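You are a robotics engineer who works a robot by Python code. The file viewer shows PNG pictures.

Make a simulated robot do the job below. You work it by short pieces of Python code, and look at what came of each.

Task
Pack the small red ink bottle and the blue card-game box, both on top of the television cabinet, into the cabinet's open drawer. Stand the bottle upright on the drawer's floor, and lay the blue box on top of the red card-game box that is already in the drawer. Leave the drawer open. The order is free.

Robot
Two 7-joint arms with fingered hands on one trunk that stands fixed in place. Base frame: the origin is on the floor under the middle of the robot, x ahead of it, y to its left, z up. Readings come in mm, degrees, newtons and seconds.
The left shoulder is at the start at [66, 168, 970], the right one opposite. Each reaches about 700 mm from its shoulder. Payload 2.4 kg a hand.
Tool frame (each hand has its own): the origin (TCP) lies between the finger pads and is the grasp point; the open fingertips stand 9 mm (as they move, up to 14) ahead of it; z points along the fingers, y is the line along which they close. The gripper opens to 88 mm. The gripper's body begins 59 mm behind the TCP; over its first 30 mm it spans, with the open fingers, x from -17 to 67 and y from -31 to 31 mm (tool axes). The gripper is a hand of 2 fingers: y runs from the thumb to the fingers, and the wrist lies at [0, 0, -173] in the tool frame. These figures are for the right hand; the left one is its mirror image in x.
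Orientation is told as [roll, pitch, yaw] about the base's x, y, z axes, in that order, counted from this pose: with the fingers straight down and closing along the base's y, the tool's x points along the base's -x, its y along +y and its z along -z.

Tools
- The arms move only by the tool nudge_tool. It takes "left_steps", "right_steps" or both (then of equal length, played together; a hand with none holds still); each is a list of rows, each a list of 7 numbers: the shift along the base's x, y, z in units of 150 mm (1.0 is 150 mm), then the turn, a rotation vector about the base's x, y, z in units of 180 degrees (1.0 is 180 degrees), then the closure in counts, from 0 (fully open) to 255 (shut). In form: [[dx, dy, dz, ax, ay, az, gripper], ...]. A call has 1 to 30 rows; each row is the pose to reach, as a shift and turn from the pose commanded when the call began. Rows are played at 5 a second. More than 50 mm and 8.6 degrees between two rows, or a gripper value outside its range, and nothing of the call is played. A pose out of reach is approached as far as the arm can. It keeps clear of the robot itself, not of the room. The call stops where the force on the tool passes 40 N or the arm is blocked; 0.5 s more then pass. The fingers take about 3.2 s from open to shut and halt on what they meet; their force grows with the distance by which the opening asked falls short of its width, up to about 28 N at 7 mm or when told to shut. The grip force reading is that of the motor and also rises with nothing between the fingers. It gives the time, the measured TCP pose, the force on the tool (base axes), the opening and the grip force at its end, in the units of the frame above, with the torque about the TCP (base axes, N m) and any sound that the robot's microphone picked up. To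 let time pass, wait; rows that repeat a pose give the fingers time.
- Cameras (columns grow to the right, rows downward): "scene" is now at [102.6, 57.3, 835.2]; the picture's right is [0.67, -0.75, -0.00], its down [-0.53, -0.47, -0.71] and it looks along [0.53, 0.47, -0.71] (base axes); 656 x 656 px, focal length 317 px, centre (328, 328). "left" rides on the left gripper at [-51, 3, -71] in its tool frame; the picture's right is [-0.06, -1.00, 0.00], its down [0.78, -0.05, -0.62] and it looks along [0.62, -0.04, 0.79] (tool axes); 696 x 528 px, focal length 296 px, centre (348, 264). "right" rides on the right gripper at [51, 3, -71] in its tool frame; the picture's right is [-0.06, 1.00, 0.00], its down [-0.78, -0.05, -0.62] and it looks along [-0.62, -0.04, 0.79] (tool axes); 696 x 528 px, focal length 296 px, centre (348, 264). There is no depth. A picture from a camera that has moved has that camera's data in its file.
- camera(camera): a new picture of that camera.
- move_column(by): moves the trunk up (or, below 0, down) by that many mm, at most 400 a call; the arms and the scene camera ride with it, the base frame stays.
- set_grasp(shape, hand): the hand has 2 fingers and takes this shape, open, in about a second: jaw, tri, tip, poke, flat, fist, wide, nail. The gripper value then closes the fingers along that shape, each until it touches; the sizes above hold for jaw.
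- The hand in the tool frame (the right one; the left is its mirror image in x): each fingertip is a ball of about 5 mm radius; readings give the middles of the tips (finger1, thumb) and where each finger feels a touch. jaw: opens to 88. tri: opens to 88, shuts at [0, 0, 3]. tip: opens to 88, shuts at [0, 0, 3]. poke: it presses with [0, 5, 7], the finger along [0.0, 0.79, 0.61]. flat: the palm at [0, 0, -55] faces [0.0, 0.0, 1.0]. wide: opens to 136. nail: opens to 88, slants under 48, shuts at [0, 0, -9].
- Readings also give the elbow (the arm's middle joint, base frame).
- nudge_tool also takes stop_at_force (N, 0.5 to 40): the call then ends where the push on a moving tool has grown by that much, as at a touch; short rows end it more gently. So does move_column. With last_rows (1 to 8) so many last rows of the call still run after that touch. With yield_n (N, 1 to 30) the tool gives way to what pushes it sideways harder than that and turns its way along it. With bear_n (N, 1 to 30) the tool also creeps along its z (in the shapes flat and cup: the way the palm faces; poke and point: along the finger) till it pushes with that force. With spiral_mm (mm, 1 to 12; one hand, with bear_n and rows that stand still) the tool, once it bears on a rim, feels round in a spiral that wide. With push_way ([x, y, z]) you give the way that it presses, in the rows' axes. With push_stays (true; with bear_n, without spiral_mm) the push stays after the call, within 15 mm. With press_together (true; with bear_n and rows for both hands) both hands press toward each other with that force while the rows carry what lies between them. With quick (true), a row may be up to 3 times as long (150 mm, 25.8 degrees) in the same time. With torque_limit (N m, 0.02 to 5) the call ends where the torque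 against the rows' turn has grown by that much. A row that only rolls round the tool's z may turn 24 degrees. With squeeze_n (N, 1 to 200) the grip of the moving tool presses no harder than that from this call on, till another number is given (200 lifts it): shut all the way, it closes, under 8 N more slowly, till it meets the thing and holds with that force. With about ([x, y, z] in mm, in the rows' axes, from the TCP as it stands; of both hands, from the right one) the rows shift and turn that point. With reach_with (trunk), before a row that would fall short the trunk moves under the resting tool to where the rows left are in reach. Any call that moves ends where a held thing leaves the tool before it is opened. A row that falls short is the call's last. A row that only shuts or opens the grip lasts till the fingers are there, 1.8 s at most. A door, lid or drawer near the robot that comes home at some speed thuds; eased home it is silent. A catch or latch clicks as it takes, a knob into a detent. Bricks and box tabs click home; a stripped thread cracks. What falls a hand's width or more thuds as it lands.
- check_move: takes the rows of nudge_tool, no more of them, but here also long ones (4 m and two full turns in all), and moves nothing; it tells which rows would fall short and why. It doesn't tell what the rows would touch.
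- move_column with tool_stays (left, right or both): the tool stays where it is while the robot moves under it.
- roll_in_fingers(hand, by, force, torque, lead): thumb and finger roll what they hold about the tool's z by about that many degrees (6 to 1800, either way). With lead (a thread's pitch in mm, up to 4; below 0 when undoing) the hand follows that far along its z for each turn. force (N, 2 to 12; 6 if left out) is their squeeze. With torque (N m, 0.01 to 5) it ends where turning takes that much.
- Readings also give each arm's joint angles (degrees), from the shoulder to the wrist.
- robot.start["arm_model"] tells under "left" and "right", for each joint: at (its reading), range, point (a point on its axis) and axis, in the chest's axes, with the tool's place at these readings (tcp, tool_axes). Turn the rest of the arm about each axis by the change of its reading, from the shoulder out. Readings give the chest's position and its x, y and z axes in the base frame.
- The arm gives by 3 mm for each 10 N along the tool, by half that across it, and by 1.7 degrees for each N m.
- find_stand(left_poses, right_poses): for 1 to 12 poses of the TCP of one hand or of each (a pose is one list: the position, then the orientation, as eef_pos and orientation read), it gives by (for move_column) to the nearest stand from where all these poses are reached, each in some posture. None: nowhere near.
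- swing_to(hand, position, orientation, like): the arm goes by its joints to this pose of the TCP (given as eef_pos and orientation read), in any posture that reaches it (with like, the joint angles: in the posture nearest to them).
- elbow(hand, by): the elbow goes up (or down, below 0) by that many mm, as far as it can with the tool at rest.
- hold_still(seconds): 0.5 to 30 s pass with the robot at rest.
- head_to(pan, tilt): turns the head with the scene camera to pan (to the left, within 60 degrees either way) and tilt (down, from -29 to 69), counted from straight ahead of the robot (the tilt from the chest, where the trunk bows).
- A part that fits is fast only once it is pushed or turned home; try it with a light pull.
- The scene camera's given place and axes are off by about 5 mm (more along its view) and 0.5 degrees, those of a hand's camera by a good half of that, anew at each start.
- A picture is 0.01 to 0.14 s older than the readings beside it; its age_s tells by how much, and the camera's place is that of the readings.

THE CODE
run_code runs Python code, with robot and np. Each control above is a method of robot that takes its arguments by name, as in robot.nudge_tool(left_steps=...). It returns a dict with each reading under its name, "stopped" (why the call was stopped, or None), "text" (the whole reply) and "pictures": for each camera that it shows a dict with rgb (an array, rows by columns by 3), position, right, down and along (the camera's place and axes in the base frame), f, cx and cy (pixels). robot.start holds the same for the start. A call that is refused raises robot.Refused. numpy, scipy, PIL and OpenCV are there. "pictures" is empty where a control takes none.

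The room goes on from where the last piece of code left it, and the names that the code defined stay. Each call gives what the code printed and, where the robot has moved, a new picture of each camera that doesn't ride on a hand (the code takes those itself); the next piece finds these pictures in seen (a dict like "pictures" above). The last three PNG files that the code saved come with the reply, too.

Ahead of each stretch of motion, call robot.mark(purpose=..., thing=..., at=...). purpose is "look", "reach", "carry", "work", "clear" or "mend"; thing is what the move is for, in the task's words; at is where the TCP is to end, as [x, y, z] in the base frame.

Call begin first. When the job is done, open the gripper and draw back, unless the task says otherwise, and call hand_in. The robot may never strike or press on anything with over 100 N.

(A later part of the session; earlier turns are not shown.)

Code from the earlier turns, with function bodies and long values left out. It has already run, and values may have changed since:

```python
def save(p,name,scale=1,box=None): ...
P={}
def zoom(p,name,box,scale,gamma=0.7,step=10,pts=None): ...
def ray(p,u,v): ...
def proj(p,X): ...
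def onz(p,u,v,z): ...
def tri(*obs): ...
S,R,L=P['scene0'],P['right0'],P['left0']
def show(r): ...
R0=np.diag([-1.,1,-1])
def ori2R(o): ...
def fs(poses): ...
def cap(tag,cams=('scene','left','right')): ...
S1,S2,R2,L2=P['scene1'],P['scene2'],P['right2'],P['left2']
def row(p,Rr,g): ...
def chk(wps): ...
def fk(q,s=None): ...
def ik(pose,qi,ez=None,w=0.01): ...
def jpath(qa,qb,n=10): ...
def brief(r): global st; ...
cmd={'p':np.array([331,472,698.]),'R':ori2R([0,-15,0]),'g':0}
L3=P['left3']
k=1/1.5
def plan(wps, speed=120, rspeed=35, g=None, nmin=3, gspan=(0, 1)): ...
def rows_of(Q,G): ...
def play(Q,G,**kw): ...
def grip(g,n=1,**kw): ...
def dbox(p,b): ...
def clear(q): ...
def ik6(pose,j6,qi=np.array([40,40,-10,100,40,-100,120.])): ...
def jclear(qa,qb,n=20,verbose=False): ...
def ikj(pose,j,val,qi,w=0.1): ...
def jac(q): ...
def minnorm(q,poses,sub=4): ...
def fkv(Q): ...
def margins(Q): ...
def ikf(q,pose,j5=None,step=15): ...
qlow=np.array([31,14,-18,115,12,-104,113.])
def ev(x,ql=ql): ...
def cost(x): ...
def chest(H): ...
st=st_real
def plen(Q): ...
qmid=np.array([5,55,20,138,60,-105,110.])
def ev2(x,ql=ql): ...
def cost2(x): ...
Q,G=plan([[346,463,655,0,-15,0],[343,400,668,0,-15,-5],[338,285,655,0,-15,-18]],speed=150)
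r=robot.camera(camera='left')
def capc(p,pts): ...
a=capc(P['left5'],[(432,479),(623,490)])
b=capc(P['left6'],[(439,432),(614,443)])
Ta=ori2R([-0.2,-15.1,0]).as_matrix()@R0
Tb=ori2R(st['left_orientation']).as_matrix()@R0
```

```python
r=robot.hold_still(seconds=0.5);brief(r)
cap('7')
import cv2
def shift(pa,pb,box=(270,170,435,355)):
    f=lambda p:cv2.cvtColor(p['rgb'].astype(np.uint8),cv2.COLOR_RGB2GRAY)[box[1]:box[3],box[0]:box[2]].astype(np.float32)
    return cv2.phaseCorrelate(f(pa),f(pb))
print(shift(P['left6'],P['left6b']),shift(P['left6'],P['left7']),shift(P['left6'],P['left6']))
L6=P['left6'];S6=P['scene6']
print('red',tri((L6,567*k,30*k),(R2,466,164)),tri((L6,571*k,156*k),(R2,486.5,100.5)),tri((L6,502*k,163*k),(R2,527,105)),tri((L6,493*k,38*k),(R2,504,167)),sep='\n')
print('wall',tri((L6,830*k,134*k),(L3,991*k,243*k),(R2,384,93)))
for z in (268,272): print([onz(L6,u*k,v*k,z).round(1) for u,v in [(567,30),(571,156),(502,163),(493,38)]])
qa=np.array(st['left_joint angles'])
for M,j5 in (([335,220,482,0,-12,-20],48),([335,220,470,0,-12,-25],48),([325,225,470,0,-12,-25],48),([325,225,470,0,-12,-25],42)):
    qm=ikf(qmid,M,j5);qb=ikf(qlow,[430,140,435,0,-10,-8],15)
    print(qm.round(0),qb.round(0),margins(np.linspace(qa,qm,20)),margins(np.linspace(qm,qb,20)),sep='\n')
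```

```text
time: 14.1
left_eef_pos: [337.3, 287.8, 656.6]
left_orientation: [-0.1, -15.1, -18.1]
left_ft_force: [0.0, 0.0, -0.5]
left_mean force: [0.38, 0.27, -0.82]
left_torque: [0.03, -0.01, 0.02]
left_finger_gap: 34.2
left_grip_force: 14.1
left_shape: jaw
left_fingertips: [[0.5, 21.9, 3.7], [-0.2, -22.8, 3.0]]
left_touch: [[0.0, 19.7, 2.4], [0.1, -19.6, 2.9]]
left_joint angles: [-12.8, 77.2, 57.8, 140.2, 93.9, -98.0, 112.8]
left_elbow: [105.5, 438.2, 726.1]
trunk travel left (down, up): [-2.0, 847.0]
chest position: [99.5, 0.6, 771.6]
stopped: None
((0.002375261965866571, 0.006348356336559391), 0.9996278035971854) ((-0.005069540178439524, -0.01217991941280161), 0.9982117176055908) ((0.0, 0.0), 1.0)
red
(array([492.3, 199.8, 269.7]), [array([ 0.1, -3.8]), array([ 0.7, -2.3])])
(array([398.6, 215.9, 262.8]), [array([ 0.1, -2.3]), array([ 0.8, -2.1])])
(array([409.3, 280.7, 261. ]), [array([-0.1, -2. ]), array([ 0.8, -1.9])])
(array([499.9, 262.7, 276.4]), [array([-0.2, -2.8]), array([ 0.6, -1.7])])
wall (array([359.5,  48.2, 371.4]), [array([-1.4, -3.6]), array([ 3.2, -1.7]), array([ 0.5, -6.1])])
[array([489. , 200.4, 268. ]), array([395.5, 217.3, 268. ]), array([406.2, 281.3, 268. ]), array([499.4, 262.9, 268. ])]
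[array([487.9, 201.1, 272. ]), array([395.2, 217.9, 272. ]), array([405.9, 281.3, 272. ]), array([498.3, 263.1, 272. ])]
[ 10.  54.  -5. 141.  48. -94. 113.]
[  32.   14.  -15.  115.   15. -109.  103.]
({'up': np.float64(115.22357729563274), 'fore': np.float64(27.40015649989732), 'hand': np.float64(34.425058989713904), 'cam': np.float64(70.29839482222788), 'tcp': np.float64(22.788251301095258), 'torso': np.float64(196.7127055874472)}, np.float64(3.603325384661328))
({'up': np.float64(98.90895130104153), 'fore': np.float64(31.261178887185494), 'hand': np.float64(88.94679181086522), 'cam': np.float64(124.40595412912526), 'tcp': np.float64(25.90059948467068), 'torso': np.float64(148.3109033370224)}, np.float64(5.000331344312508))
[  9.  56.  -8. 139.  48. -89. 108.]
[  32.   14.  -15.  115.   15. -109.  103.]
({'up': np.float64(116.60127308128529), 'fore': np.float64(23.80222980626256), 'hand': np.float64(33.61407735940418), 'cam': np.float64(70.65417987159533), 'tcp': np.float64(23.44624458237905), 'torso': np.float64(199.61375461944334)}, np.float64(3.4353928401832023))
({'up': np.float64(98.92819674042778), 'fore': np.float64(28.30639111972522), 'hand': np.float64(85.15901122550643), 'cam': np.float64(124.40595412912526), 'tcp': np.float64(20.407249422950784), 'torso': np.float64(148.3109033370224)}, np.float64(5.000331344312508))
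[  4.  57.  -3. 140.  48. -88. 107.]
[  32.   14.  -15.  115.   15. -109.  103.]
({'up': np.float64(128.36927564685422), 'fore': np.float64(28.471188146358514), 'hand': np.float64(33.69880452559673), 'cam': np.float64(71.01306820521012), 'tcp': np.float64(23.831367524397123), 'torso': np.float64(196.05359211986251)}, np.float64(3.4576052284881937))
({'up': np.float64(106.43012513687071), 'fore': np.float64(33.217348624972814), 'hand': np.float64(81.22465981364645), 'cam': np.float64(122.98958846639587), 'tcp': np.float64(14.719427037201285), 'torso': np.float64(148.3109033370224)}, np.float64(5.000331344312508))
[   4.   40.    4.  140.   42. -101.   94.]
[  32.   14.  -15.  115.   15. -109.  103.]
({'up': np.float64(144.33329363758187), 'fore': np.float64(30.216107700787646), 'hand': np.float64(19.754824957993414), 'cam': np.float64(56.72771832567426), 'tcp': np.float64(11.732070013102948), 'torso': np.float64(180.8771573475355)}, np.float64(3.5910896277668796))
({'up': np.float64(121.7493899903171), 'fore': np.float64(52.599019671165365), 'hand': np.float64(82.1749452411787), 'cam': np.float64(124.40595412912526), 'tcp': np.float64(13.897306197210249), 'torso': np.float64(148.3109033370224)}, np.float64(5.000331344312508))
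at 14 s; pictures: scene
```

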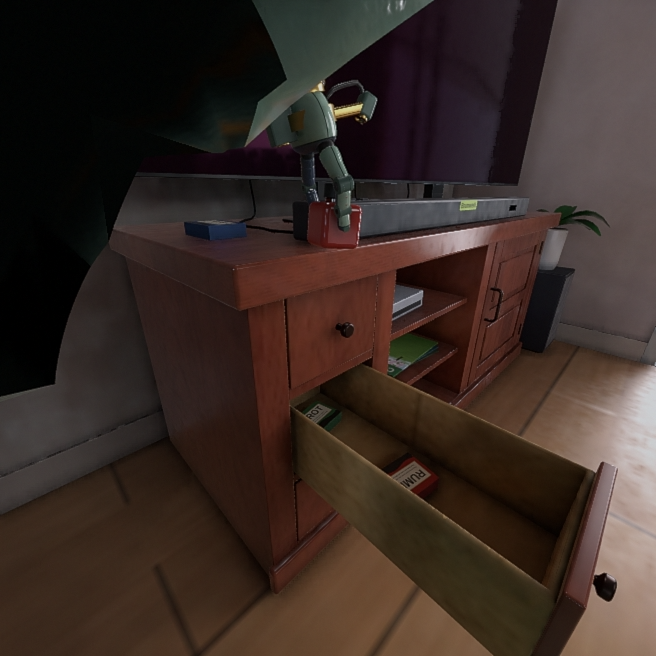

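```python
robot.mark(purpose='carry',thing='small red ink bottle',at=[455,125,278])
M=[332,220,482,0,-13,-18]
qm=ikf(qmid,M,46);print(qm.round(0),margins(np.linspace(qa,qm,20)))
r=grip(255,squeeze_n=20)
r=robot.swing_to(hand='left',position=M[:3],orientation=M[3:],like=[float(x) for x in qm]);brief(r)
cmd.update(p=np.array(M[:3],float),R=ori2R(M[3:]))
cap('8');save(P['left8'],'a.png',1.5)
p_,_,pts=fk(st['left_joint angles'])
zoom(P['scene8'],'b.png',(0,100,500,500),2,step=50,pts=list(np.linspace(pts[4],pts[5],5))+[pts[3],p_])
```

```text
[  8.  52.  -3. 142.  46. -95. 113.] ({'up': np.float64(122.56134076870225), 'fore': np.float64(31.635118880622898), 'hand': np.float64(33.031625817613474), 'cam': np.float64(68.2740669006975), 'tcp': np.float64(21.70902778712056), 'torso': np.float64(191.4192756186955)}, np.float64(3.0139726353925487))
time: 14.7
left_eef_pos: [337.3, 287.8, 656.6]
left_orientation: [-0.1, -15.1, -18.1]
left_ft_force: [0.2, 0.3, -1.0]
left_mean force: [-0.09, -0.34, -0.91]
left_torque: [0.03, -0.01, -0.02]
left_finger_gap: 33.9
left_grip_force: 20.4
left_shape: jaw
left_fingertips: [[0.5, 21.9, 3.7], [0.0, -22.3, 2.7]]
left_touch: [[0.6, 20.7, 2.4], [-0.2, -19.7, 2.5]]
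left_joint angles: [-12.8, 77.2, 57.8, 140.2, 93.9, -98.0, 112.8]
left_elbow: [105.5, 438.2, 726.1]
left joints allow a turn about the tool's z of: [280.0, -60.0]
trunk travel left (down, up): [-2.0, 847.0]
chest position: [99.5, 0.6, 771.6]
stopped: None
time: 16.7
left_eef_pos: [331.6, 219.6, 481.2]
left_orientation: [0.2, -13.0, -18.2]
left_ft_force: [0.4, 0.4, -0.4]
left_torque: [-0.01, -0.02, -0.02]
left_finger_gap: 33.9
left_grip_force: 19.7
left_shape: jaw
left_fingertips: [[0.5, 21.9, 3.7], [0.0, -22.3, 2.7]]
left_touch: [[-0.2, 19.8, 2.8], [-0.5, -19.8, 3.5]]
left_joint angles: [7.6, 51.4, -3.3, 142.4, 45.2, -95.4, 112.9]
left_elbow: [98.8, 378.9, 597.6]
trunk travel left (down, up): [-2.0, 847.0]
chest position: [99.3, 0.9, 772.4]
stopped: None
at 17 s; pictures: scene, a.png, b.png
```

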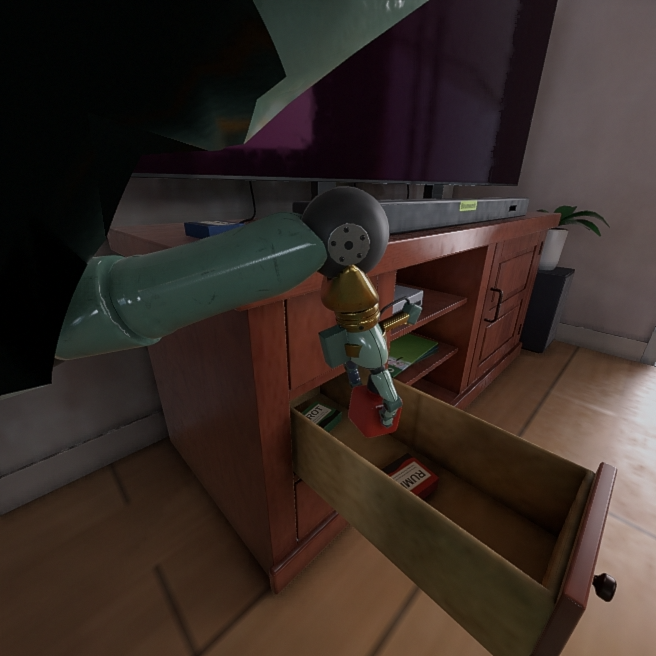

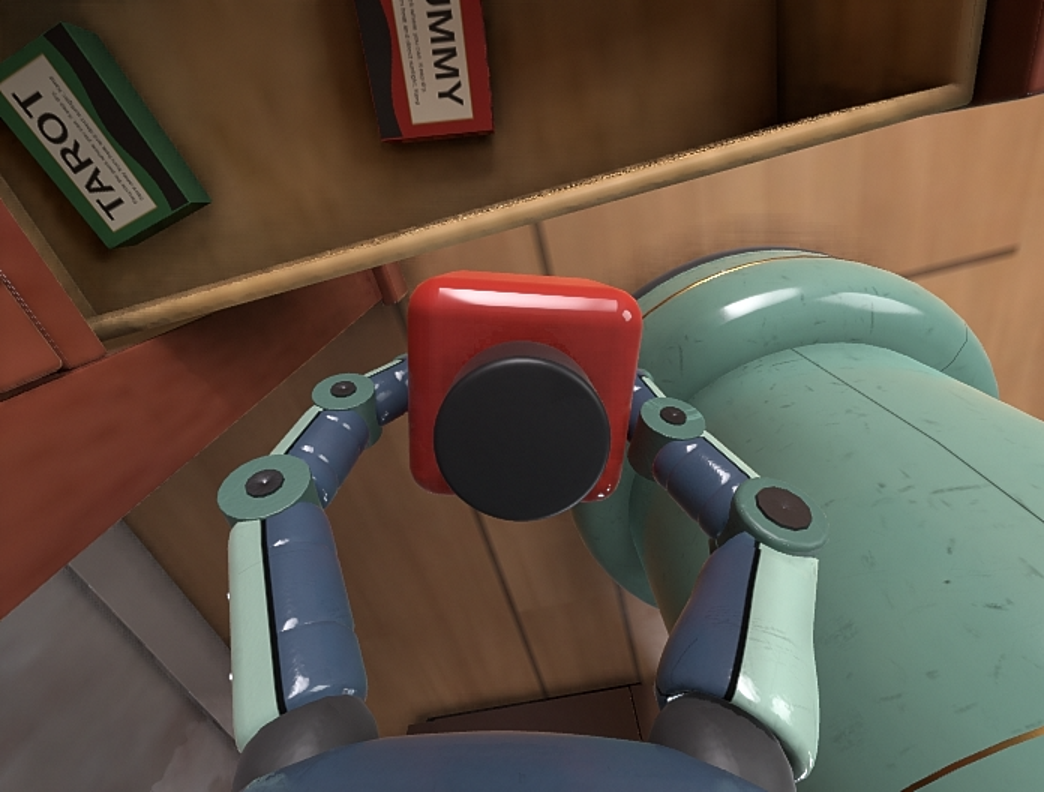

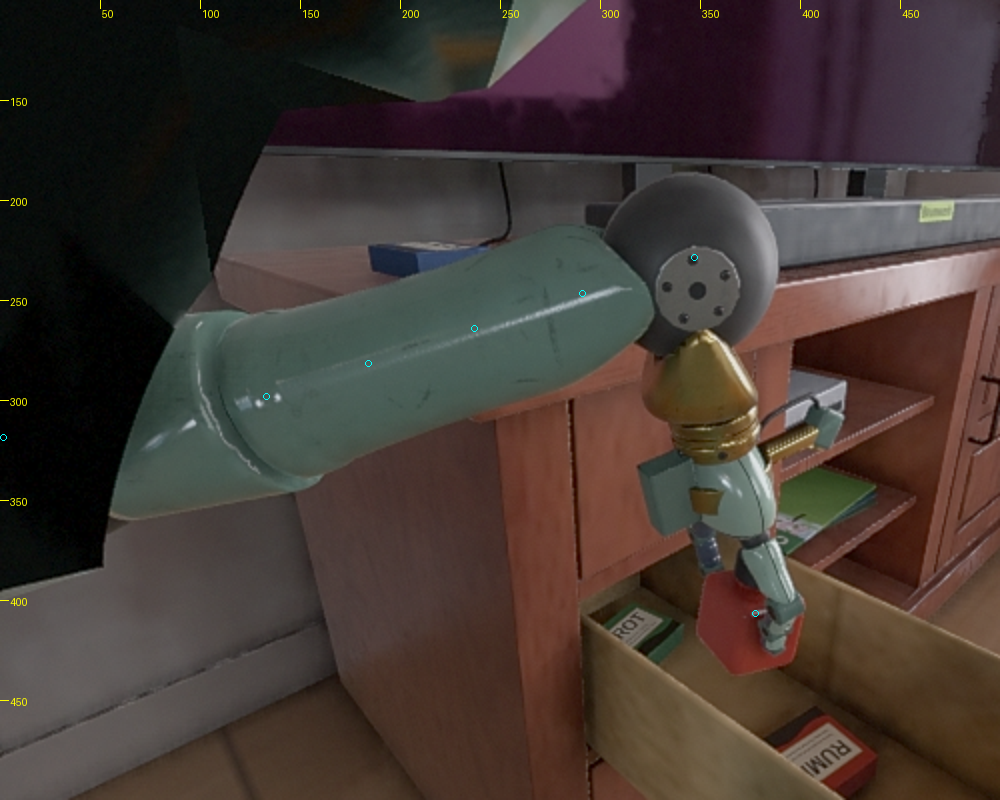

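```python
B=[455,125,405,0,-17,-8]
qb=ikf(qlow,B,14);print(qb.round(0),margins(np.linspace(st['left_joint angles'],qb,20)))
jpath(st['left_joint angles'],qb,6)
assert min(margins(np.linspace(st['left_joint angles'],qb,20))[0].values())>15
r=robot.swing_to(hand='left',position=B[:3],orientation=B[3:],like=[float(x) for x in qb]);brief(r)
cmd.update(p=np.array(B[:3],float),R=ori2R(B[3:]))
cap('9');save(P['left9'],'a.png',1.5);save(P['right9'],'b.png',1.5)
```

```text
[ 32.  16. -21. 108.  14. -93. 107.] ({'up': np.float64(103.15692762755069), 'fore': np.float64(39.491018967737816), 'hand': np.float64(62.526846679598776), 'cam': np.float64(95.34488810448761), 'tcp': np.float64(17.116559953952752), 'torso': np.float64(149.5340545566749)}, np.float64(2.1305064905101676))
0.0 [330. 219. 483.] [  0. -13. -18.] [ 98. 378. 595.]
0.17 [353. 216. 466.] [ -0. -15. -14.] [106. 358. 573.]
0.33 [375. 209. 450.] [ -1. -16. -11.] [117. 336. 553.]
0.5 [396. 196. 434.] [ -1. -16.  -8.] [130. 312. 537.]
0.67 [416. 177. 421.] [ -1. -16.  -7.] [146. 287. 524.]
0.83 [436. 154. 411.] [ -1. -17.  -7.] [164. 260. 515.]
1.0 [455. 125. 405.] [  0. -17.  -8.] [182. 232. 511.]
time: 19.1
left_eef_pos: [453.6, 126.1, 404.7]
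left_orientation: [-0.2, -17.0, -7.6]
left_ft_force: [0.1, -0.3, -1.0]
left_torque: [0.01, 0.01, 0.02]
left_finger_gap: 34.1
left_grip_force: 19.8
left_shape: jaw
left_fingertips: [[0.5, 21.9, 3.7], [0.0, -22.3, 2.7]]
left_touch: [[-0.3, 20.4, 3.4], [-0.5, -20.1, 3.2]]
left_joint angles: [30.6, 14.4, -19.7, 108.8, 12.7, -94.3, 105.9]
left_elbow: [178.5, 227.1, 508.8]
trunk travel left (down, up): [-2.0, 847.0]
chest position: [100.1, 0.4, 772.4]
stopped: None
at 19 s; pictures: scene, a.png, b.png
```

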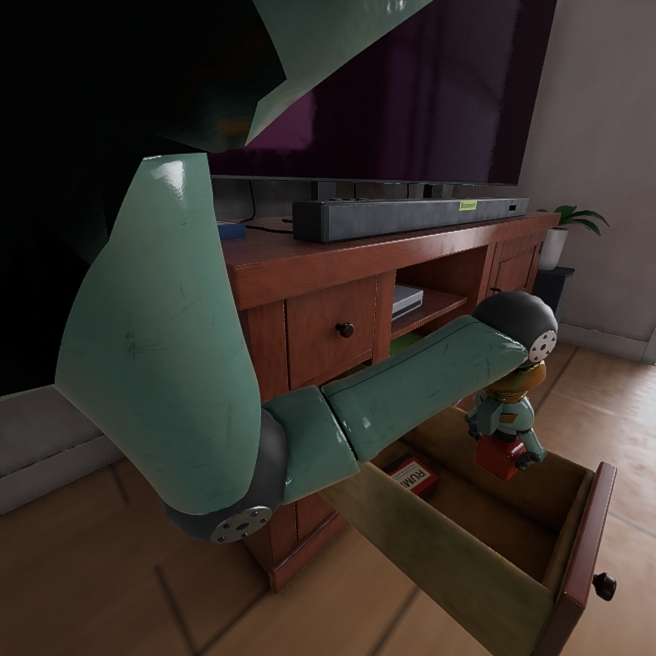

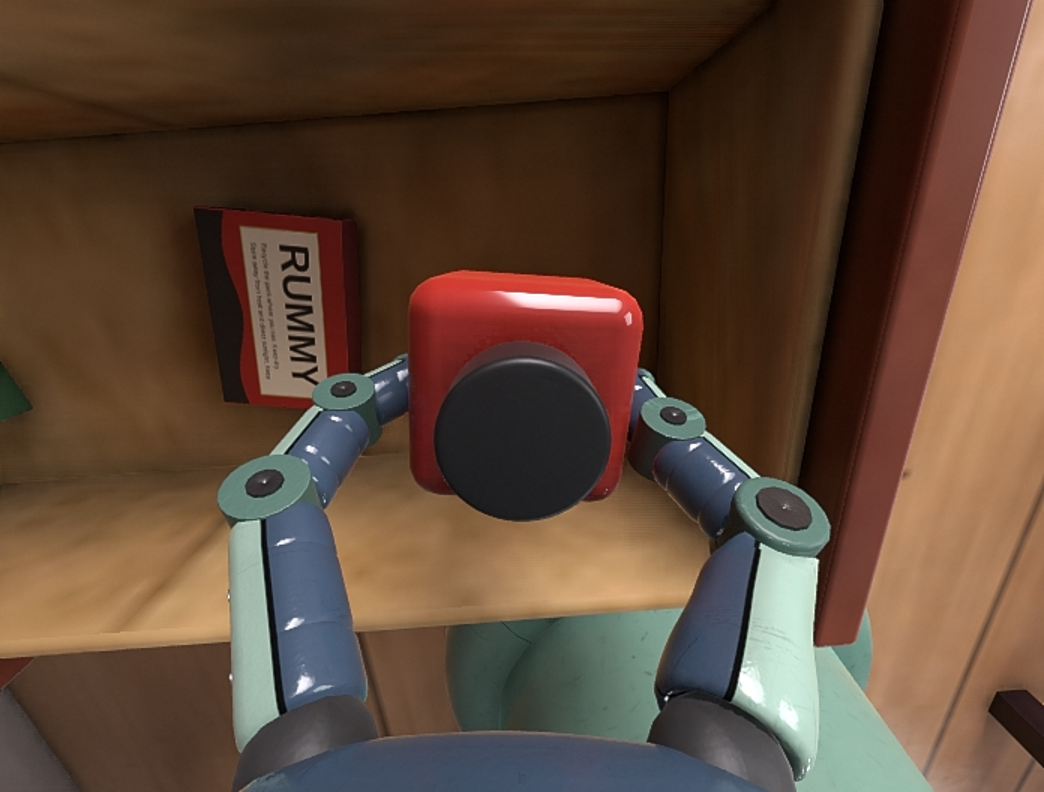

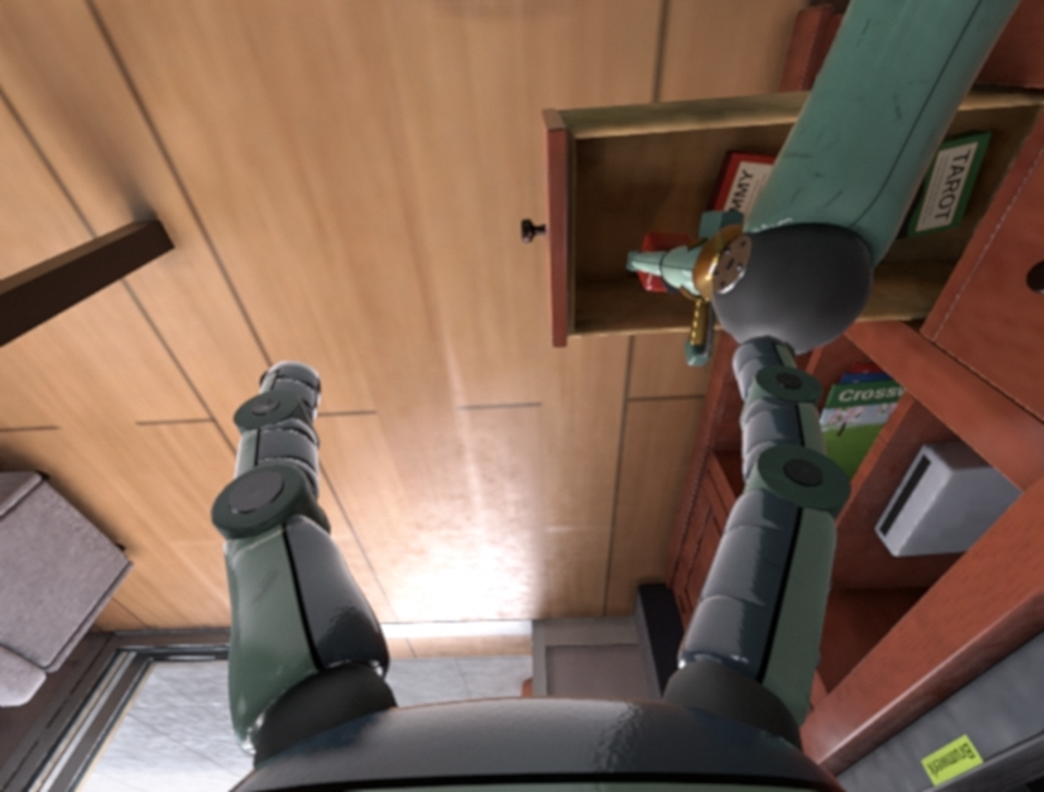

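```python
L8,L9=P['left8'],P['left9']
print(tri((L6,567*k,30*k),(L9,343*k,220*k)))
print(tri((L6,493*k,38*k),(L9,193*k,207*k)))
print(tri((L6,502*k,163*k),(L9,224*k,402*k),(L8,382*k,140*k)))
print(tri((L6,571*k,156*k),(L8,493*k,131*k)))
print('floor',tri((L3,951*k,46*k),(L9,667*k,92*k)))
print('front',tri((L3,1031*k,257*k),(L9,856*k,643*k),(L6,875*k,137*k)))
for z in (252,):print([onz(L9,u*k,v*k,z).round(1) for u,v in [(667,92),(0,143),(357,221),(0,485)]])
for z in (372,):print([onz(L9,u*k,v*k,z).round(1) for u,v in [(0,657),(680,608)]])
```

```text
(array([488.4, 200.9, 270.2]), [array([-0., -0.]), array([0.1, 0.1])])
(array([498.2, 263.3, 274.2]), [array([-0.2, -0.4]), array([0.6, 0.7])])
(array([406.4, 280.6, 271.6]), [array([ 0.4, -0.4]), array([ 0.8, -0.1]), array([-1.2,  0.7])])
(array([395.5, 217.2, 266.8]), [array([0. , 0.1]), array([-0. , -0.1])])
floor (array([535. ,  44.5, 236.9]), [array([-0.1,  0.4]), array([-0.1, -0.9])])
front (array([347.3,  25.6, 386.7]), [array([0.4, 0.9]), array([-2., -1.]), array([ 0.2, -1.2])])
[array([531.3,  49.3, 252. ]), array([533.5, 355.6, 252. ]), array([488.1, 200.5, 252. ]), array([358.4, 444.8, 252. ])]
[array([352.5, 317.4, 372. ]), array([351.1,  76.4, 372. ])]
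at 19 s; pictures: none, as the robot has not moved
```

```python
Q,G=plan([[458,122,292,0,-17.5,-6]],speed=130)
print(robot.check_move(left_steps=rows_of(Q,G))['text'])
r=play(Q,G)
assert not r['stopped']
def down(dz,step=1.5,f=2.5):
    n=int(round(dz/step));o=cmd['R'].as_euler('xyz',degrees=True)
    Q=np.array([[*(cmd['p']-[0,0,step*(i+1)]),*o] for i in range(n)])
    return play(Q,[cmd['g']]*n,stop_at_force=f)
r=down(30)
cap('10');save(P['left10'],'a.png',1.5);zoom(P['right10'],'b.png',(340,60,560,240),5,step=20)
```

```text
every row is in reach
left fingertips at the last pose, as now bent (base frame): [[461.0, 144.0, 289.0], [457.0, 100.0, 289.0]]
time: 20.9
left_eef_pos: [457.3, 122.5, 293.6]
left_orientation: [0.1, -17.7, -6.3]
left_ft_force: [0.0, 0.1, -0.6]
left_torque: [-0.01, 0.0, 0.0]
left_finger_gap: 34.1
left_grip_force: 20.0
left_shape: jaw
left_fingertips: [[0.5, 21.9, 3.7], [0.0, -22.3, 2.7]]
left_touch: [[-0.5, 20.0, 3.3], [0.0, -20.2, 3.3]]
left_joint angles: [28.6, 10.4, -21.3, 84.5, 7.4, -69.2, 104.5]
left_elbow: [169.6, 206.1, 504.2]
left joints allow a turn about the tool's z of: [360.0, -30.0]
trunk travel left (down, up): [-2.0, 847.0]
chest position: [100.1, 0.3, 772.4]
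stopped: None
time: 24.4
left_eef_pos: [458.3, 122.0, 272.7]
left_orientation: [0.1, -17.7, -6.3]
left_ft_force: [-0.2, -1.1, 0.5]
left_torque: [0.0, 0.02, 0.02]
left_finger_gap: 34.3
left_grip_force: 19.9
left_shape: jaw
left_fingertips: [[0.5, 21.9, 3.7], [-0.3, -23.0, 2.3]]
left_touch: [[0.4, 19.7, 2.5], [0.4, -20.1, 3.6]]
left_joint angles: [29.2, 9.3, -21.4, 78.8, 6.8, -64.5, 104.0]
left_elbow: [171.7, 201.1, 501.2]
left joints allow a turn about the tool's z of: [360.0, -20.0]
trunk travel left (down, up): [-2.0, 848.0]
chest position: [100.0, 0.2, 772.4]
stopped in row 15 (left hand): the force on the tool changed by as much as was asked; the commanded pose now lies on the row's line, as far along as the tool got
stopped: stopped in row 15 (left hand): the force on the tool changed by as much as was asked; the commanded pose now lies on the row's line, as far along as the tool got
at 24 s; pictures: scene, a.png, b.png
```

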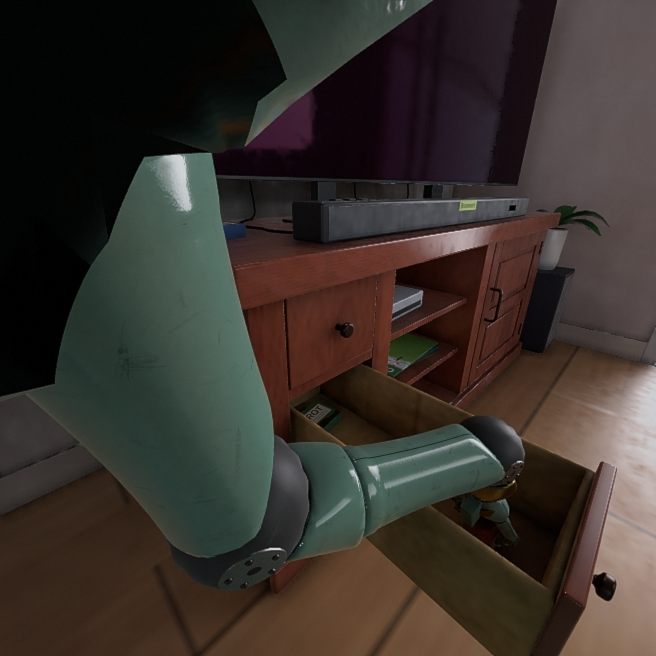

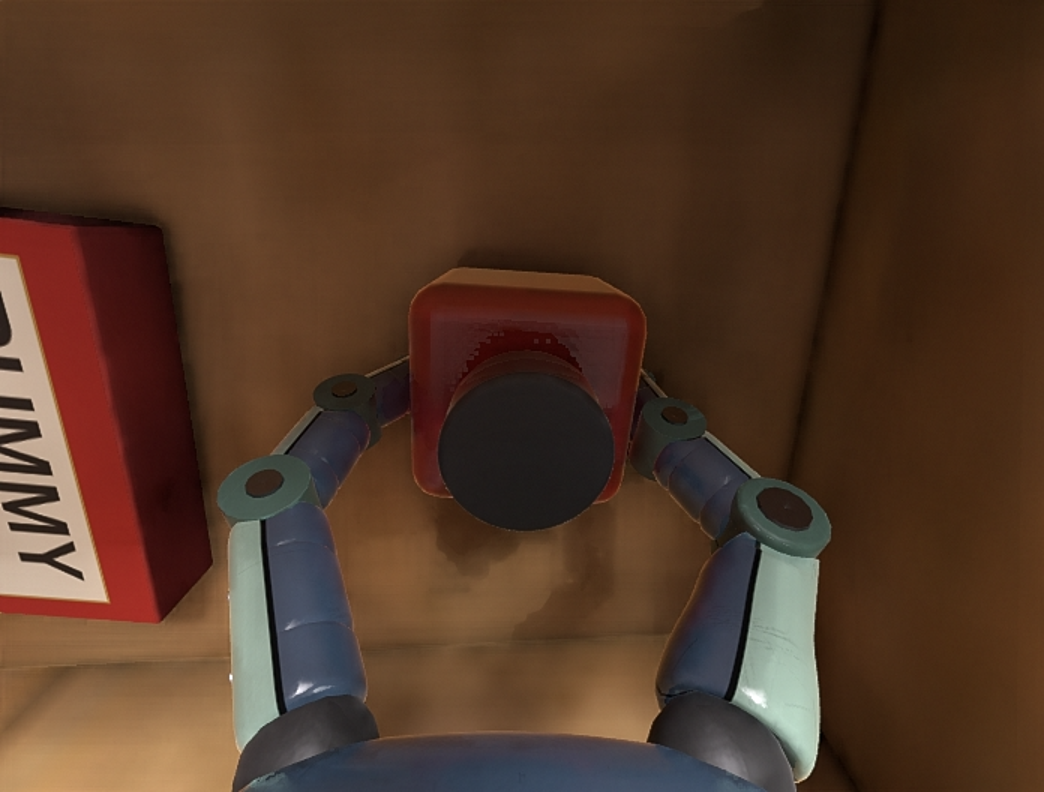

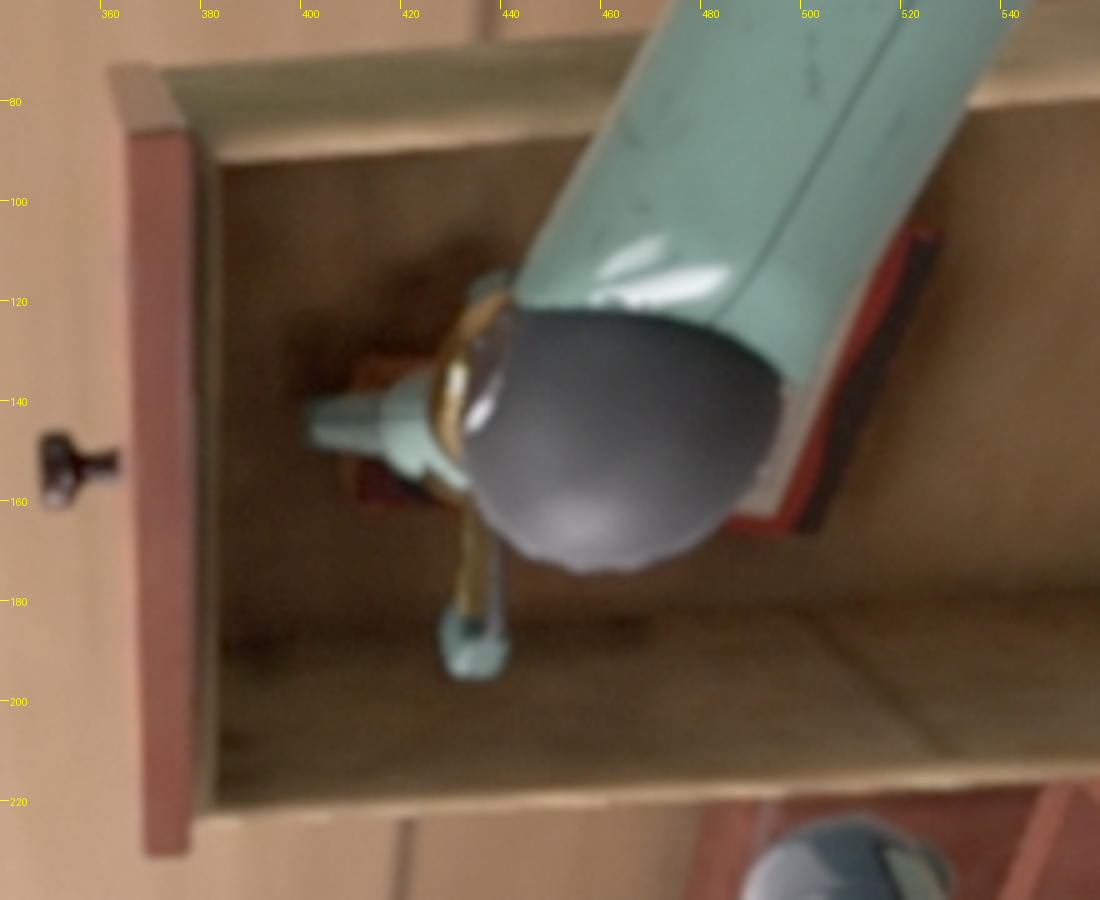

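```python
L10=P['left10']
print('red top',tri((L10,77*k,226*k),(L9,343*k,220*k),(L6,567*k,30*k)),tri((L10,159*k,623*k),(L8,493*k,131*k),(L6,571*k,156*k)))
print('red bottom',tri((L10,162*k,226*k),(L9,357*k,221*k)))
robot.mark(purpose='clear',thing='small red ink bottle',at=[452,125,400])
r=grip(72)
cap('11',('left',));save(P['left11'],'b.png',1.5)
assert r['left_finger_gap']>55
r=play(*plan([[456,122,330,0,-17,-6],[450,126,402,0,-16,-6]],speed=130))
cap('12');save(P['left12'],'a.png',1.5)
```

```text
red top (array([488.7, 200.9, 269.4]), [array([-0.4,  1.2]), array([ 0.4, -0.4]), array([-0.1, -0. ])]) (array([395.1, 217.3, 269.9]), [array([-0.5, -0.4]), array([-0.2, -0.1]), array([0.2, 0.1])])
red bottom (array([488.8, 202.4, 246. ]), [array([0.4, 1.4]), array([-0.1, -0.7])])
time: 25.6
left_eef_pos: [457.8, 122.8, 274.0]
left_orientation: [0.1, -17.7, -6.2]
left_ft_force: [-0.9, 0.4, -0.5]
left_mean force: [0.14, -0.26, 0.37]
left_torque: [-0.02, -0.04, 0.01]
left_finger_gap: 63.0
left_grip_force: 0.0
left_shape: jaw
left_fingertips: [[0.1, 37.0, 4.2], [-0.2, -37.2, 2.6]]
left_joint angles: [29.1, 9.4, -21.4, 78.9, 6.9, -64.5, 104.0]
left_elbow: [174.8, 201.0, 503.0]
left joints allow a turn about the tool's z of: [360.0, -20.0]
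trunk travel left (down, up): [-2.0, 848.0]
chest position: [100.0, 0.3, 772.4]
stopped: None
time: 27.6
left_eef_pos: [451.1, 124.7, 401.8]
left_orientation: [0.0, -15.7, -5.7]
left_ft_force: [-0.7, 0.4, 1.3]
left_torque: [-0.02, 0.03, 0.0]
left_finger_gap: 62.9
left_grip_force: 0.1
left_shape: jaw
left_fingertips: [[0.1, 37.0, 4.2], [-0.2, -37.2, 2.6]]
left_joint angles: [29.9, 12.1, -18.5, 108.5, 10.0, -95.9, 105.9]
left_elbow: [175.1, 218.0, 504.8]
left joints allow a turn about the tool's z of: [360.0, -30.0]
trunk travel left (down, up): [-2.0, 848.0]
chest position: [100.0, 0.4, 772.5]
stopped: None
at 28 s; pictures: scene, b.png, a.png
```

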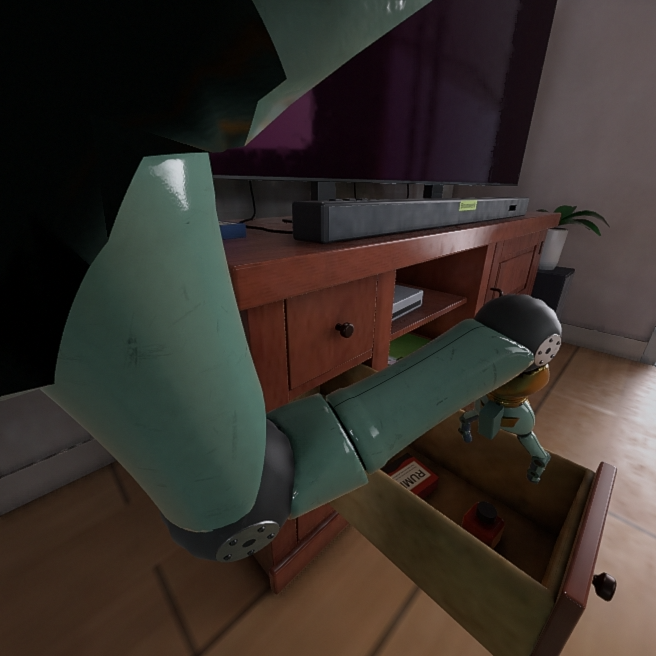

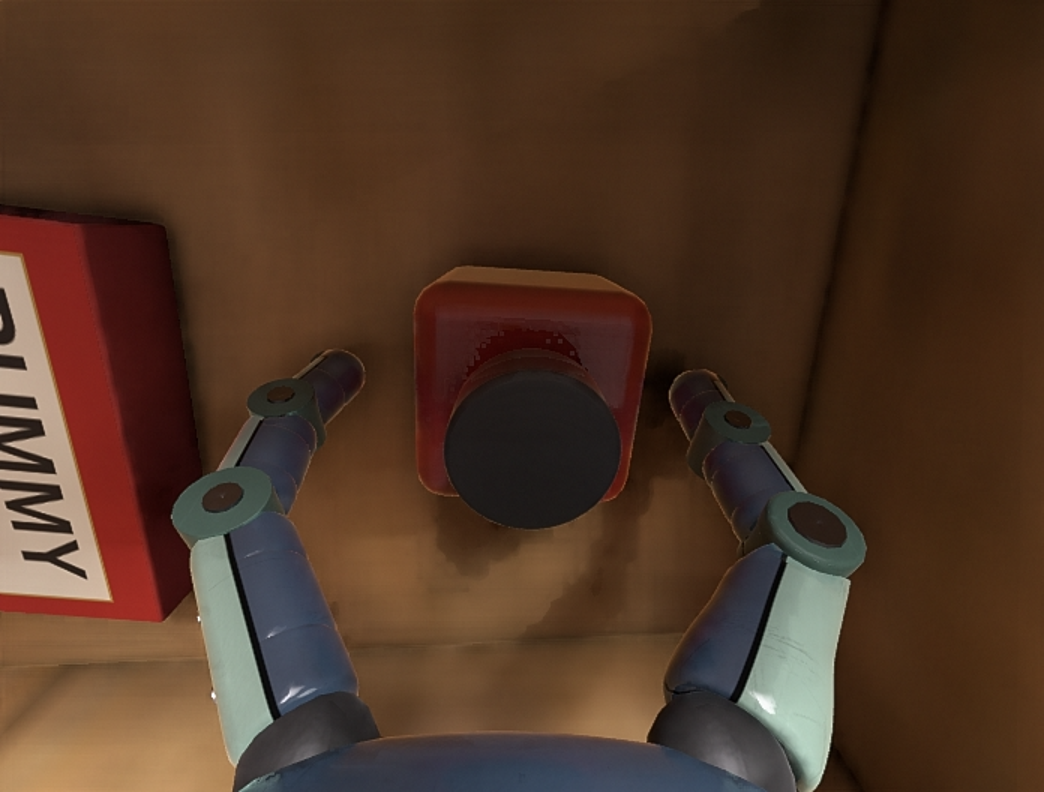

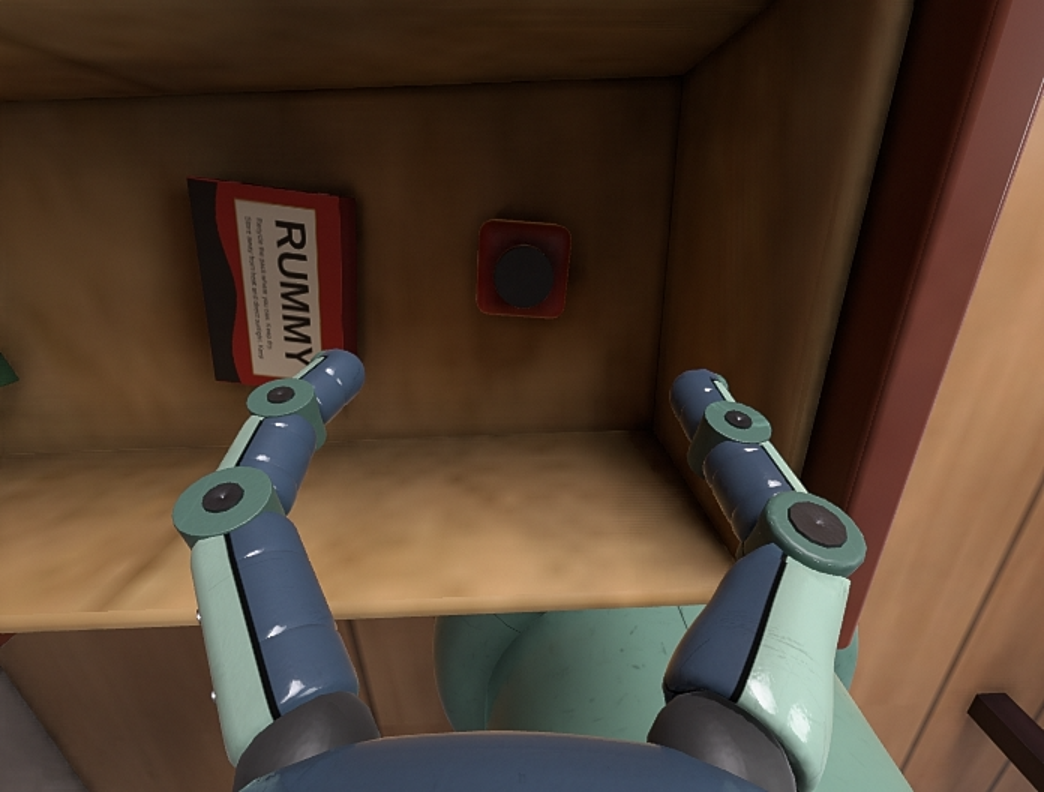

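```python
qn=np.array(st['left_joint angles'])
def ikl(q,pose):
    q=ikf(q,pose)
    if q[5]<-112:
        q=ikj(pose,5,-112,q)[0]
    return q
for M,j5 in (([335,220,485,0,-13,-5],48),([340,235,510,0,-13,0],56),([335,235,505,0,-13,-5],54)):
    qm=ikf(qmid,M,j5);print('M',qm.round(0),{k_:int(v) for k_,v in margins(np.linspace(qn,qm,20))[0].items()})
    c0=dict(cmd);cmd.update(p=np.array(M[:3],float),R=ori2R(M[3:]))
    Q,G=plan([[335,265,600,0,-13,5],[335,345,675,0,-13,30],[366.5,588,682,0,-13,90]],speed=150,rspeed=30,g=0);cmd.update(c0)
    q=qm
    for i,pose in enumerate(Q):
        q=ikl(q,pose)
        if i%2==0 or i==len(Q)-1: print(pose.round(0),q.round(0),fk(q)[2][3].round(0),[int(v) for v in margins(q)[0].values()])
```

```text
M [ 22.  71. -25. 142.  48. -82. 142.] {'up': 71, 'fore': 12, 'hand': 60, 'cam': 93, 'tcp': 26, 'torso': 136}
[335. 222. 496.  -0. -13.  -5.] [ 22.  73. -24. 144.  51. -82. 143.] [140. 422. 677.] [99, 34, 95, 117, 67, 190]
[335. 238. 545.  -0. -13.  -2.] [ 22.  85. -14. 147.  64. -79. 148.] [142. 436. 738.] [136, 80, 81, 102, 76, 199]
[335. 262. 595.  -0. -13.   4.] [ 31. 109. -18. 147.  81. -62. 151.] [129. 425. 850.] [210, 143, 69, 95, 53, 212]
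[335. 293. 639.   0. -13.  14.] [ 44. 119. -24. 142.  96. -61. 146.] [ 95. 408. 890.] [234, 173, 73, 94, 25, 232]
[335. 333. 672.   0. -13.  26.] [ 50. 125. -27. 136. 105. -64. 146.] [ 71. 395. 907.] [242, 184, 86, 88, 15, 253]
[336. 374. 677.   0. -13.  38.] [ 50. 127. -31. 129. 106. -65. 148.] [ 66. 391. 911.] [244, 176, 81, 86, 13, 271]
[339. 417. 679.   0. -13.  50.] [ 48. 127. -34. 120. 106. -65. 151.] [ 71. 392. 912.] [243, 170, 75, 88, 16, 287]
[345. 462. 681.   0. -13.  61.] [ 44. 125. -34. 109. 107. -67. 153.] [ 83. 397. 908.] [240, 165, 70, 93, 17, 304]
[352. 510. 681.   0. -13.  72.] [ 38. 122. -31.  96. 108. -70. 155.] [103. 404. 898.] [234, 160, 69, 115, 18, 325]
[361. 560. 682.   0. -13.  84.] [ 27. 117. -22.  79. 108. -74. 156.] [133. 413. 881.] [222, 163, 88, 132, 18, 348]
[366. 588. 682.   0. -13.  90.] [ 15. 115. -13.  67. 109. -77. 155.] [155. 415. 870.] [213, 170, 92, 132, 18, 361]
M [ 72.  85. -75. 143.  56. -72. 154.] {'up': -1, 'fore': -11, 'hand': 60, 'cam': 93, 'tcp': 26, 'torso': 136}
[339. 237. 521.   0. -13.   0.] [ 74.  86. -73. 144.  59. -73. 153.] [156. 435. 744.] [131, 68, 83, 100, 78, 201]
[336. 251. 570.   0. -13.   2.] [ 80.  92. -67. 147.  72. -77. 149.] [134. 438. 768.] [163, 106, 71, 93, 64, 207]
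[335. 275. 617.   0. -13.   8.] [ 87.  98. -60. 145.  85. -82. 146.] [110. 438. 785.] [186, 142, 69, 98, 39, 221]
[335. 312. 659.   0. -13.  19.] [ 91. 102. -54. 139.  93. -90. 149.] [ 91. 436. 794.] [199, 173, 81, 90, 18, 245]
[335. 353. 676.   0. -13.  32.] [ 92. 105. -53. 132.  94. -93. 152.] [ 77. 434. 799.] [206, 181, 86, 86, 12, 270]
[337. 395. 678.   0. -13.  44.] [ 91. 106. -54. 125.  92. -93. 154.] [ 70. 432. 802.] [210, 173, 77, 87, 15, 291]
[342. 439. 680.   0. -13.  55.] [ 90. 106. -54. 115.  89. -94. 156.] [ 74. 433. 802.] [209, 168, 73, 89, 16, 307]
[348. 486. 681.   0. -13.  67.] [ 88. 103. -53. 103.  86. -97. 158.] [ 88. 435. 797.] [201, 162, 68, 102, 18, 325]
[357. 535. 682.   0. -13.  78.] [  87.   97.  -51.   88.   80. -100.  158.] [113. 438. 787.] [186, 160, 76, 131, 18, 345]
[365. 579. 682.   0. -13.  88.] [  89.   88.  -47.   71.   70. -104.  155.] [148. 436. 773.] [159, 155, 92, 132, 18, 364]
[366. 588. 682.   0. -13.  90.] [  91.   86.  -46.   67.   67. -105.  154.] [158. 435. 770.] [151, 150, 92, 132, 18, 368]
M [ 14.  75. -13. 144.  54. -81. 140.] {'up': 83, 'fore': 11, 'hand': 60, 'cam': 93, 'tcp': 26, 'torso': 136}
[335. 237. 516.  -0. -13.  -4.] [ 13.  77. -10. 145.  57. -81. 141.] [132. 429. 698.] [117, 50, 81, 103, 77, 199]
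[335. 250. 566.  -0. -13.   0.] [  3.  79.  15. 147.  69. -87. 143.] [126. 434. 717.] [134, 84, 71, 94, 65, 206]
[335. 273. 614.   0. -13.   8.] [   4.   76.   29.  145.   80. -100.  145.] [122. 432. 708.] [132, 104, 69, 97, 41, 219]
[335. 310. 657.   0. -13.  19.] [   8.   75.   40.  140.   87. -111.  149.] [122. 432. 709.] [132, 120, 80, 91, 18, 244]
[335. 351. 675.   0. -13.  32.] [  -8.   76.   58.  133.   87. -112.  152.] [108. 435. 724.] [152, 140, 86, 86, 13, 271]
[337. 393. 678.   0. -13.  43.] [ -18.   76.   67.  125.   83. -112.  153.] [ 98. 435. 729.] [163, 147, 77, 87, 14, 294]
[341. 438. 680.   0. -13.  55.] [ -21.   77.   70.  115.   79. -112.  154.] [ 98. 436. 734.] [166, 148, 73, 89, 16, 311]
[348. 485. 681.   0. -13.  67.] [ -21.   79.   69.  103.   75. -111.  155.] [106. 437. 742.] [165, 149, 68, 102, 18, 328]
[356. 534. 682.   0. -13.  78.] [ -22.   84.   68.   88.   72. -107.  156.] [122. 438. 758.] [164, 153, 76, 131, 18, 347]
[365. 579. 682.   0. -13.  88.] [ -24.   91.   65.   71.   72. -102.  156.] [146. 437. 779.] [165, 160, 92, 132, 18, 364]
[366. 588. 682.   0. -13.  90.] [ -25.   93.   64.   67.   73. -101.  156.] [153. 435. 784.] [165, 162, 92, 132, 19, 367]
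at 28 s; pictures: none, as the robot has not moved
```

```python
for M,j2 in (([335,225,490,0,-13,-15],54),([338,232,495,0,-13,-12],56)):
    qm=ikj(M,1,j2,[8,52,-3,142,46,-95,113])[0];print('M',qm.round(0),{k_:int(v) for k_,v in margins(np.linspace(qn,qm,20))[0].items()})
    c0=dict(cmd);cmd.update(p=np.array(M[:3],float),R=ori2R(M[3:]))
    Q,G=plan([[343,275,595,0,-13,-8],[343,345,678,0,-13,20],[366.5,588,682,0,-13,90]],speed=170,rspeed=32,g=0);cmd.update(c0)
    q=qm
    for i,pose in enumerate(Q):
        q=ikl(q,pose)
        if i%2==0 or i<5 or i==len(Q)-1: print(pose.round(0),q.round(0),fk(q)[2][3].round(0),[int(v) for v in margins(q)[0].values()])
```

```text
M [  8.  54.  -2. 142.  48. -95. 117.] {'up': 105, 'fore': 32, 'hand': 60, 'cam': 93, 'tcp': 19, 'torso': 136}
[336. 230. 502.   0. -13. -15.] [  9.  55.   0. 143.  51. -96. 117.] [106. 389. 610.] [117, 32, 83, 115, 73, 200]
[338. 240. 526.   0. -13. -14.] [ 10.  57.   6. 144.  57. -99. 118.] [111. 396. 620.] [112, 34, 75, 106, 72, 208]
[341. 254. 557.   0. -13. -12.] [  12.   59.   13.  144.   65. -103.  119.] [118. 403. 632.] [107, 43, 63, 95, 58, 219]
[343. 268. 584.   0. -13.  -9.] [  14.   61.   19.  143.   71. -107.  121.] [123. 408. 642.] [103, 56, 55, 90, 45, 229]
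[343. 283. 608.   0. -13.  -6.] [  16.   63.   24.  141.   76. -110.  123.] [127. 413. 651.] [102, 68, 55, 92, 31, 238]
[343. 313. 656.   0. -13.   7.] [  14.   71.   36.  137.   86. -112.  133.] [127. 428. 693.] [119, 107, 76, 88, 15, 256]
[343. 347. 678.   0. -13.  21.] [   1.   76.   50.  131.   88. -112.  141.] [116. 434. 719.] [143, 134, 84, 85, 16, 275]
[344. 384. 679.   0. -13.  33.] [  -9.   76.   60.  125.   84. -112.  145.] [105. 435. 724.] [154, 141, 75, 83, 16, 293]
[347. 424. 681.   0. -13.  46.] [ -14.   77.   64.  117.   80. -112.  148.] [103. 436. 729.] [160, 144, 71, 85, 17, 309]
[351. 466. 681.   0. -13.  58.] [ -15.   78.   64.  107.   76. -112.  151.] [107. 437. 736.] [160, 145, 66, 91, 18, 323]
[356. 512. 682.   0. -13.  71.] [ -16.   82.   63.   95.   73. -109.  154.] [117. 438. 748.] [160, 148, 68, 114, 18, 339]
[363. 561. 682.   0. -13.  83.] [ -17.   88.   60.   78.   72. -104.  155.] [136. 438. 770.] [163, 156, 88, 132, 18, 357]
[366. 588. 682.   0. -13.  90.] [ -19.   93.   58.   67.   74. -100.  156.] [152. 435. 786.] [166, 164, 92, 132, 19, 367]
M [  9.  56.  -1. 142.  49. -94. 120.] {'up': 103, 'fore': 27, 'hand': 60, 'cam': 93, 'tcp': 21, 'torso': 136}
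[339. 236. 507.   0. -13. -12.] [  9.  57.   1. 142.  52. -95. 120.] [108. 394. 618.] [115, 31, 78, 107, 77, 205]
[340. 245. 531.   0. -13. -11.] [ 10.  59.   7. 143.  58. -98. 121.] [112. 401. 628.] [111, 36, 71, 99, 67, 212]
[342. 258. 562.   0. -13. -10.] [  11.   62.   14.  144.   66. -102.  122.] [118. 408. 641.] [108, 48, 60, 91, 55, 222]
[343. 271. 589.   0. -13.  -8.] [  13.   63.   21.  143.   73. -106.  122.] [122. 413. 651.] [107, 63, 55, 89, 42, 231]
[343. 286. 613.   0. -13.  -6.] [  15.   65.   26.  141.   78. -109.  124.] [126. 416. 659.] [106, 74, 56, 93, 29, 240]
[343. 316. 659.   0. -13.   7.] [  13.   72.   37.  136.   86. -112.  134.] [126. 429. 696.] [121, 110, 78, 88, 15, 258]
[343. 349. 678.   0. -13.  21.] [   0.   76.   51.  131.   87. -112.  141.] [115. 434. 719.] [144, 134, 84, 84, 16, 277]
[344. 386. 680.   0. -13.  34.] [ -10.   76.   60.  125.   84. -112.  145.] [105. 435. 724.] [155, 141, 74, 83, 16, 294]
[347. 425. 681.   0. -13.  46.] [ -14.   77.   64.  117.   80. -112.  148.] [103. 436. 730.] [160, 144, 71, 85, 17, 310]
[351. 468. 681.   0. -13.  59.] [ -15.   79.   64.  107.   76. -112.  151.] [107. 437. 736.] [160, 145, 66, 91, 18, 323]
[356. 513. 682.   0. -13.  71.] [ -16.   82.   63.   95.   73. -109.  154.] [117. 438. 749.] [160, 148, 68, 115, 18, 339]
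[363. 561. 682.   0. -13.  83.] [ -17.   88.   60.   78.   72. -104.  155.] [136. 438. 770.] [163, 157, 88, 132, 18, 357]
[366. 588. 682.   0. -13.  90.] [ -19.   93.   58.   67.   74. -100.  156.] [152. 435. 786.] [166, 164, 92, 132, 19, 367]
at 28 s; pictures: none, as the robot has not moved
```

```python
tvr=tri((S,513,72),(S1,529,17),(S6,519,185));print('tv right',tvr)
assert 742+(tvr[0][1]-742)*(430-263)/(tvr[0][0]-263)>690
M=[335,225,490,0,-13,-15]
qm=ikj(M,1,54,[8,52,-3,142,46,-95,113])[0]
robot.mark(purpose='reach',thing='blue card-game box',at=[366.5,601,622])
r=robot.swing_to(hand='left',position=M[:3],orientation=M[3:],like=[float(x) for x in qm]);brief(r)
assert not r['stopped']
cmd.update(p=np.array(M[:3],float),R=ori2R(M[3:]))
Q,G=plan([[345,277,595,0,-13,-8],[344,345,678,0,-13,20],[366.5,588,680,0,-13,90]],speed=170,rspeed=32,g=0)
c=robot.check_move(left_steps=rows_of(Q,G))['text'];print(len(Q),c)
if c.startswith('every row'):
    r=play(Q,G)
    cap('13');save(P['left13'],'a.png',1.5)
```

```text
tv right (array([1485. ,  488.3,  696.5]), [array([-0.6, -0.1]), array([ 0.2, -0.2]), array([0.5, 0.1])])
time: 29.3
left_eef_pos: [335.5, 225.9, 489.6]
left_orientation: [0.0, -13.1, -14.7]
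left_ft_force: [0.6, 0.0, -0.3]
left_torque: [0.04, -0.01, -0.01]
left_finger_gap: 63.4
left_grip_force: 0.0
left_shape: jaw
left_fingertips: [[0.1, 37.0, 4.2], [-0.2, -37.2, 2.6]]
left_joint angles: [8.1, 54.0, -2.1, 142.9, 47.4, -95.0, 117.4]
left_elbow: [100.4, 385.5, 603.0]
trunk travel left (down, up): [-2.0, 848.0]
chest position: [99.7, 0.9, 772.4]
stopped: None
21 every row is in reach
left fingertips at the last pose, as now bent (base frame): [[330.0, 589.0, 676.0], [404.0, 589.0, 677.0]]
time: 34.4
left_eef_pos: [365.2, 587.9, 682.0]
left_orientation: [0.0, -12.9, 89.8]
left_ft_force: [0.5, -0.6, 0.1]
left_torque: [0.01, 0.0, 0.01]
left_finger_gap: 86.6
left_grip_force: 0.0
left_shape: jaw
left_fingertips: [[-0.2, 48.8, 3.0], [-0.3, -48.1, 3.4]]
left_joint angles: [-7.3, 92.9, 46.5, 67.8, 73.7, -101.1, 156.0]
left_elbow: [149.7, 435.5, 788.0]
left joints allow a turn about the tool's z of: [320.0, -10.0]
trunk travel left (down, up): [-2.0, 848.0]
chest position: [100.5, 1.8, 773.2]
stopped: None
at 34 s; pictures: scene, a.png
```

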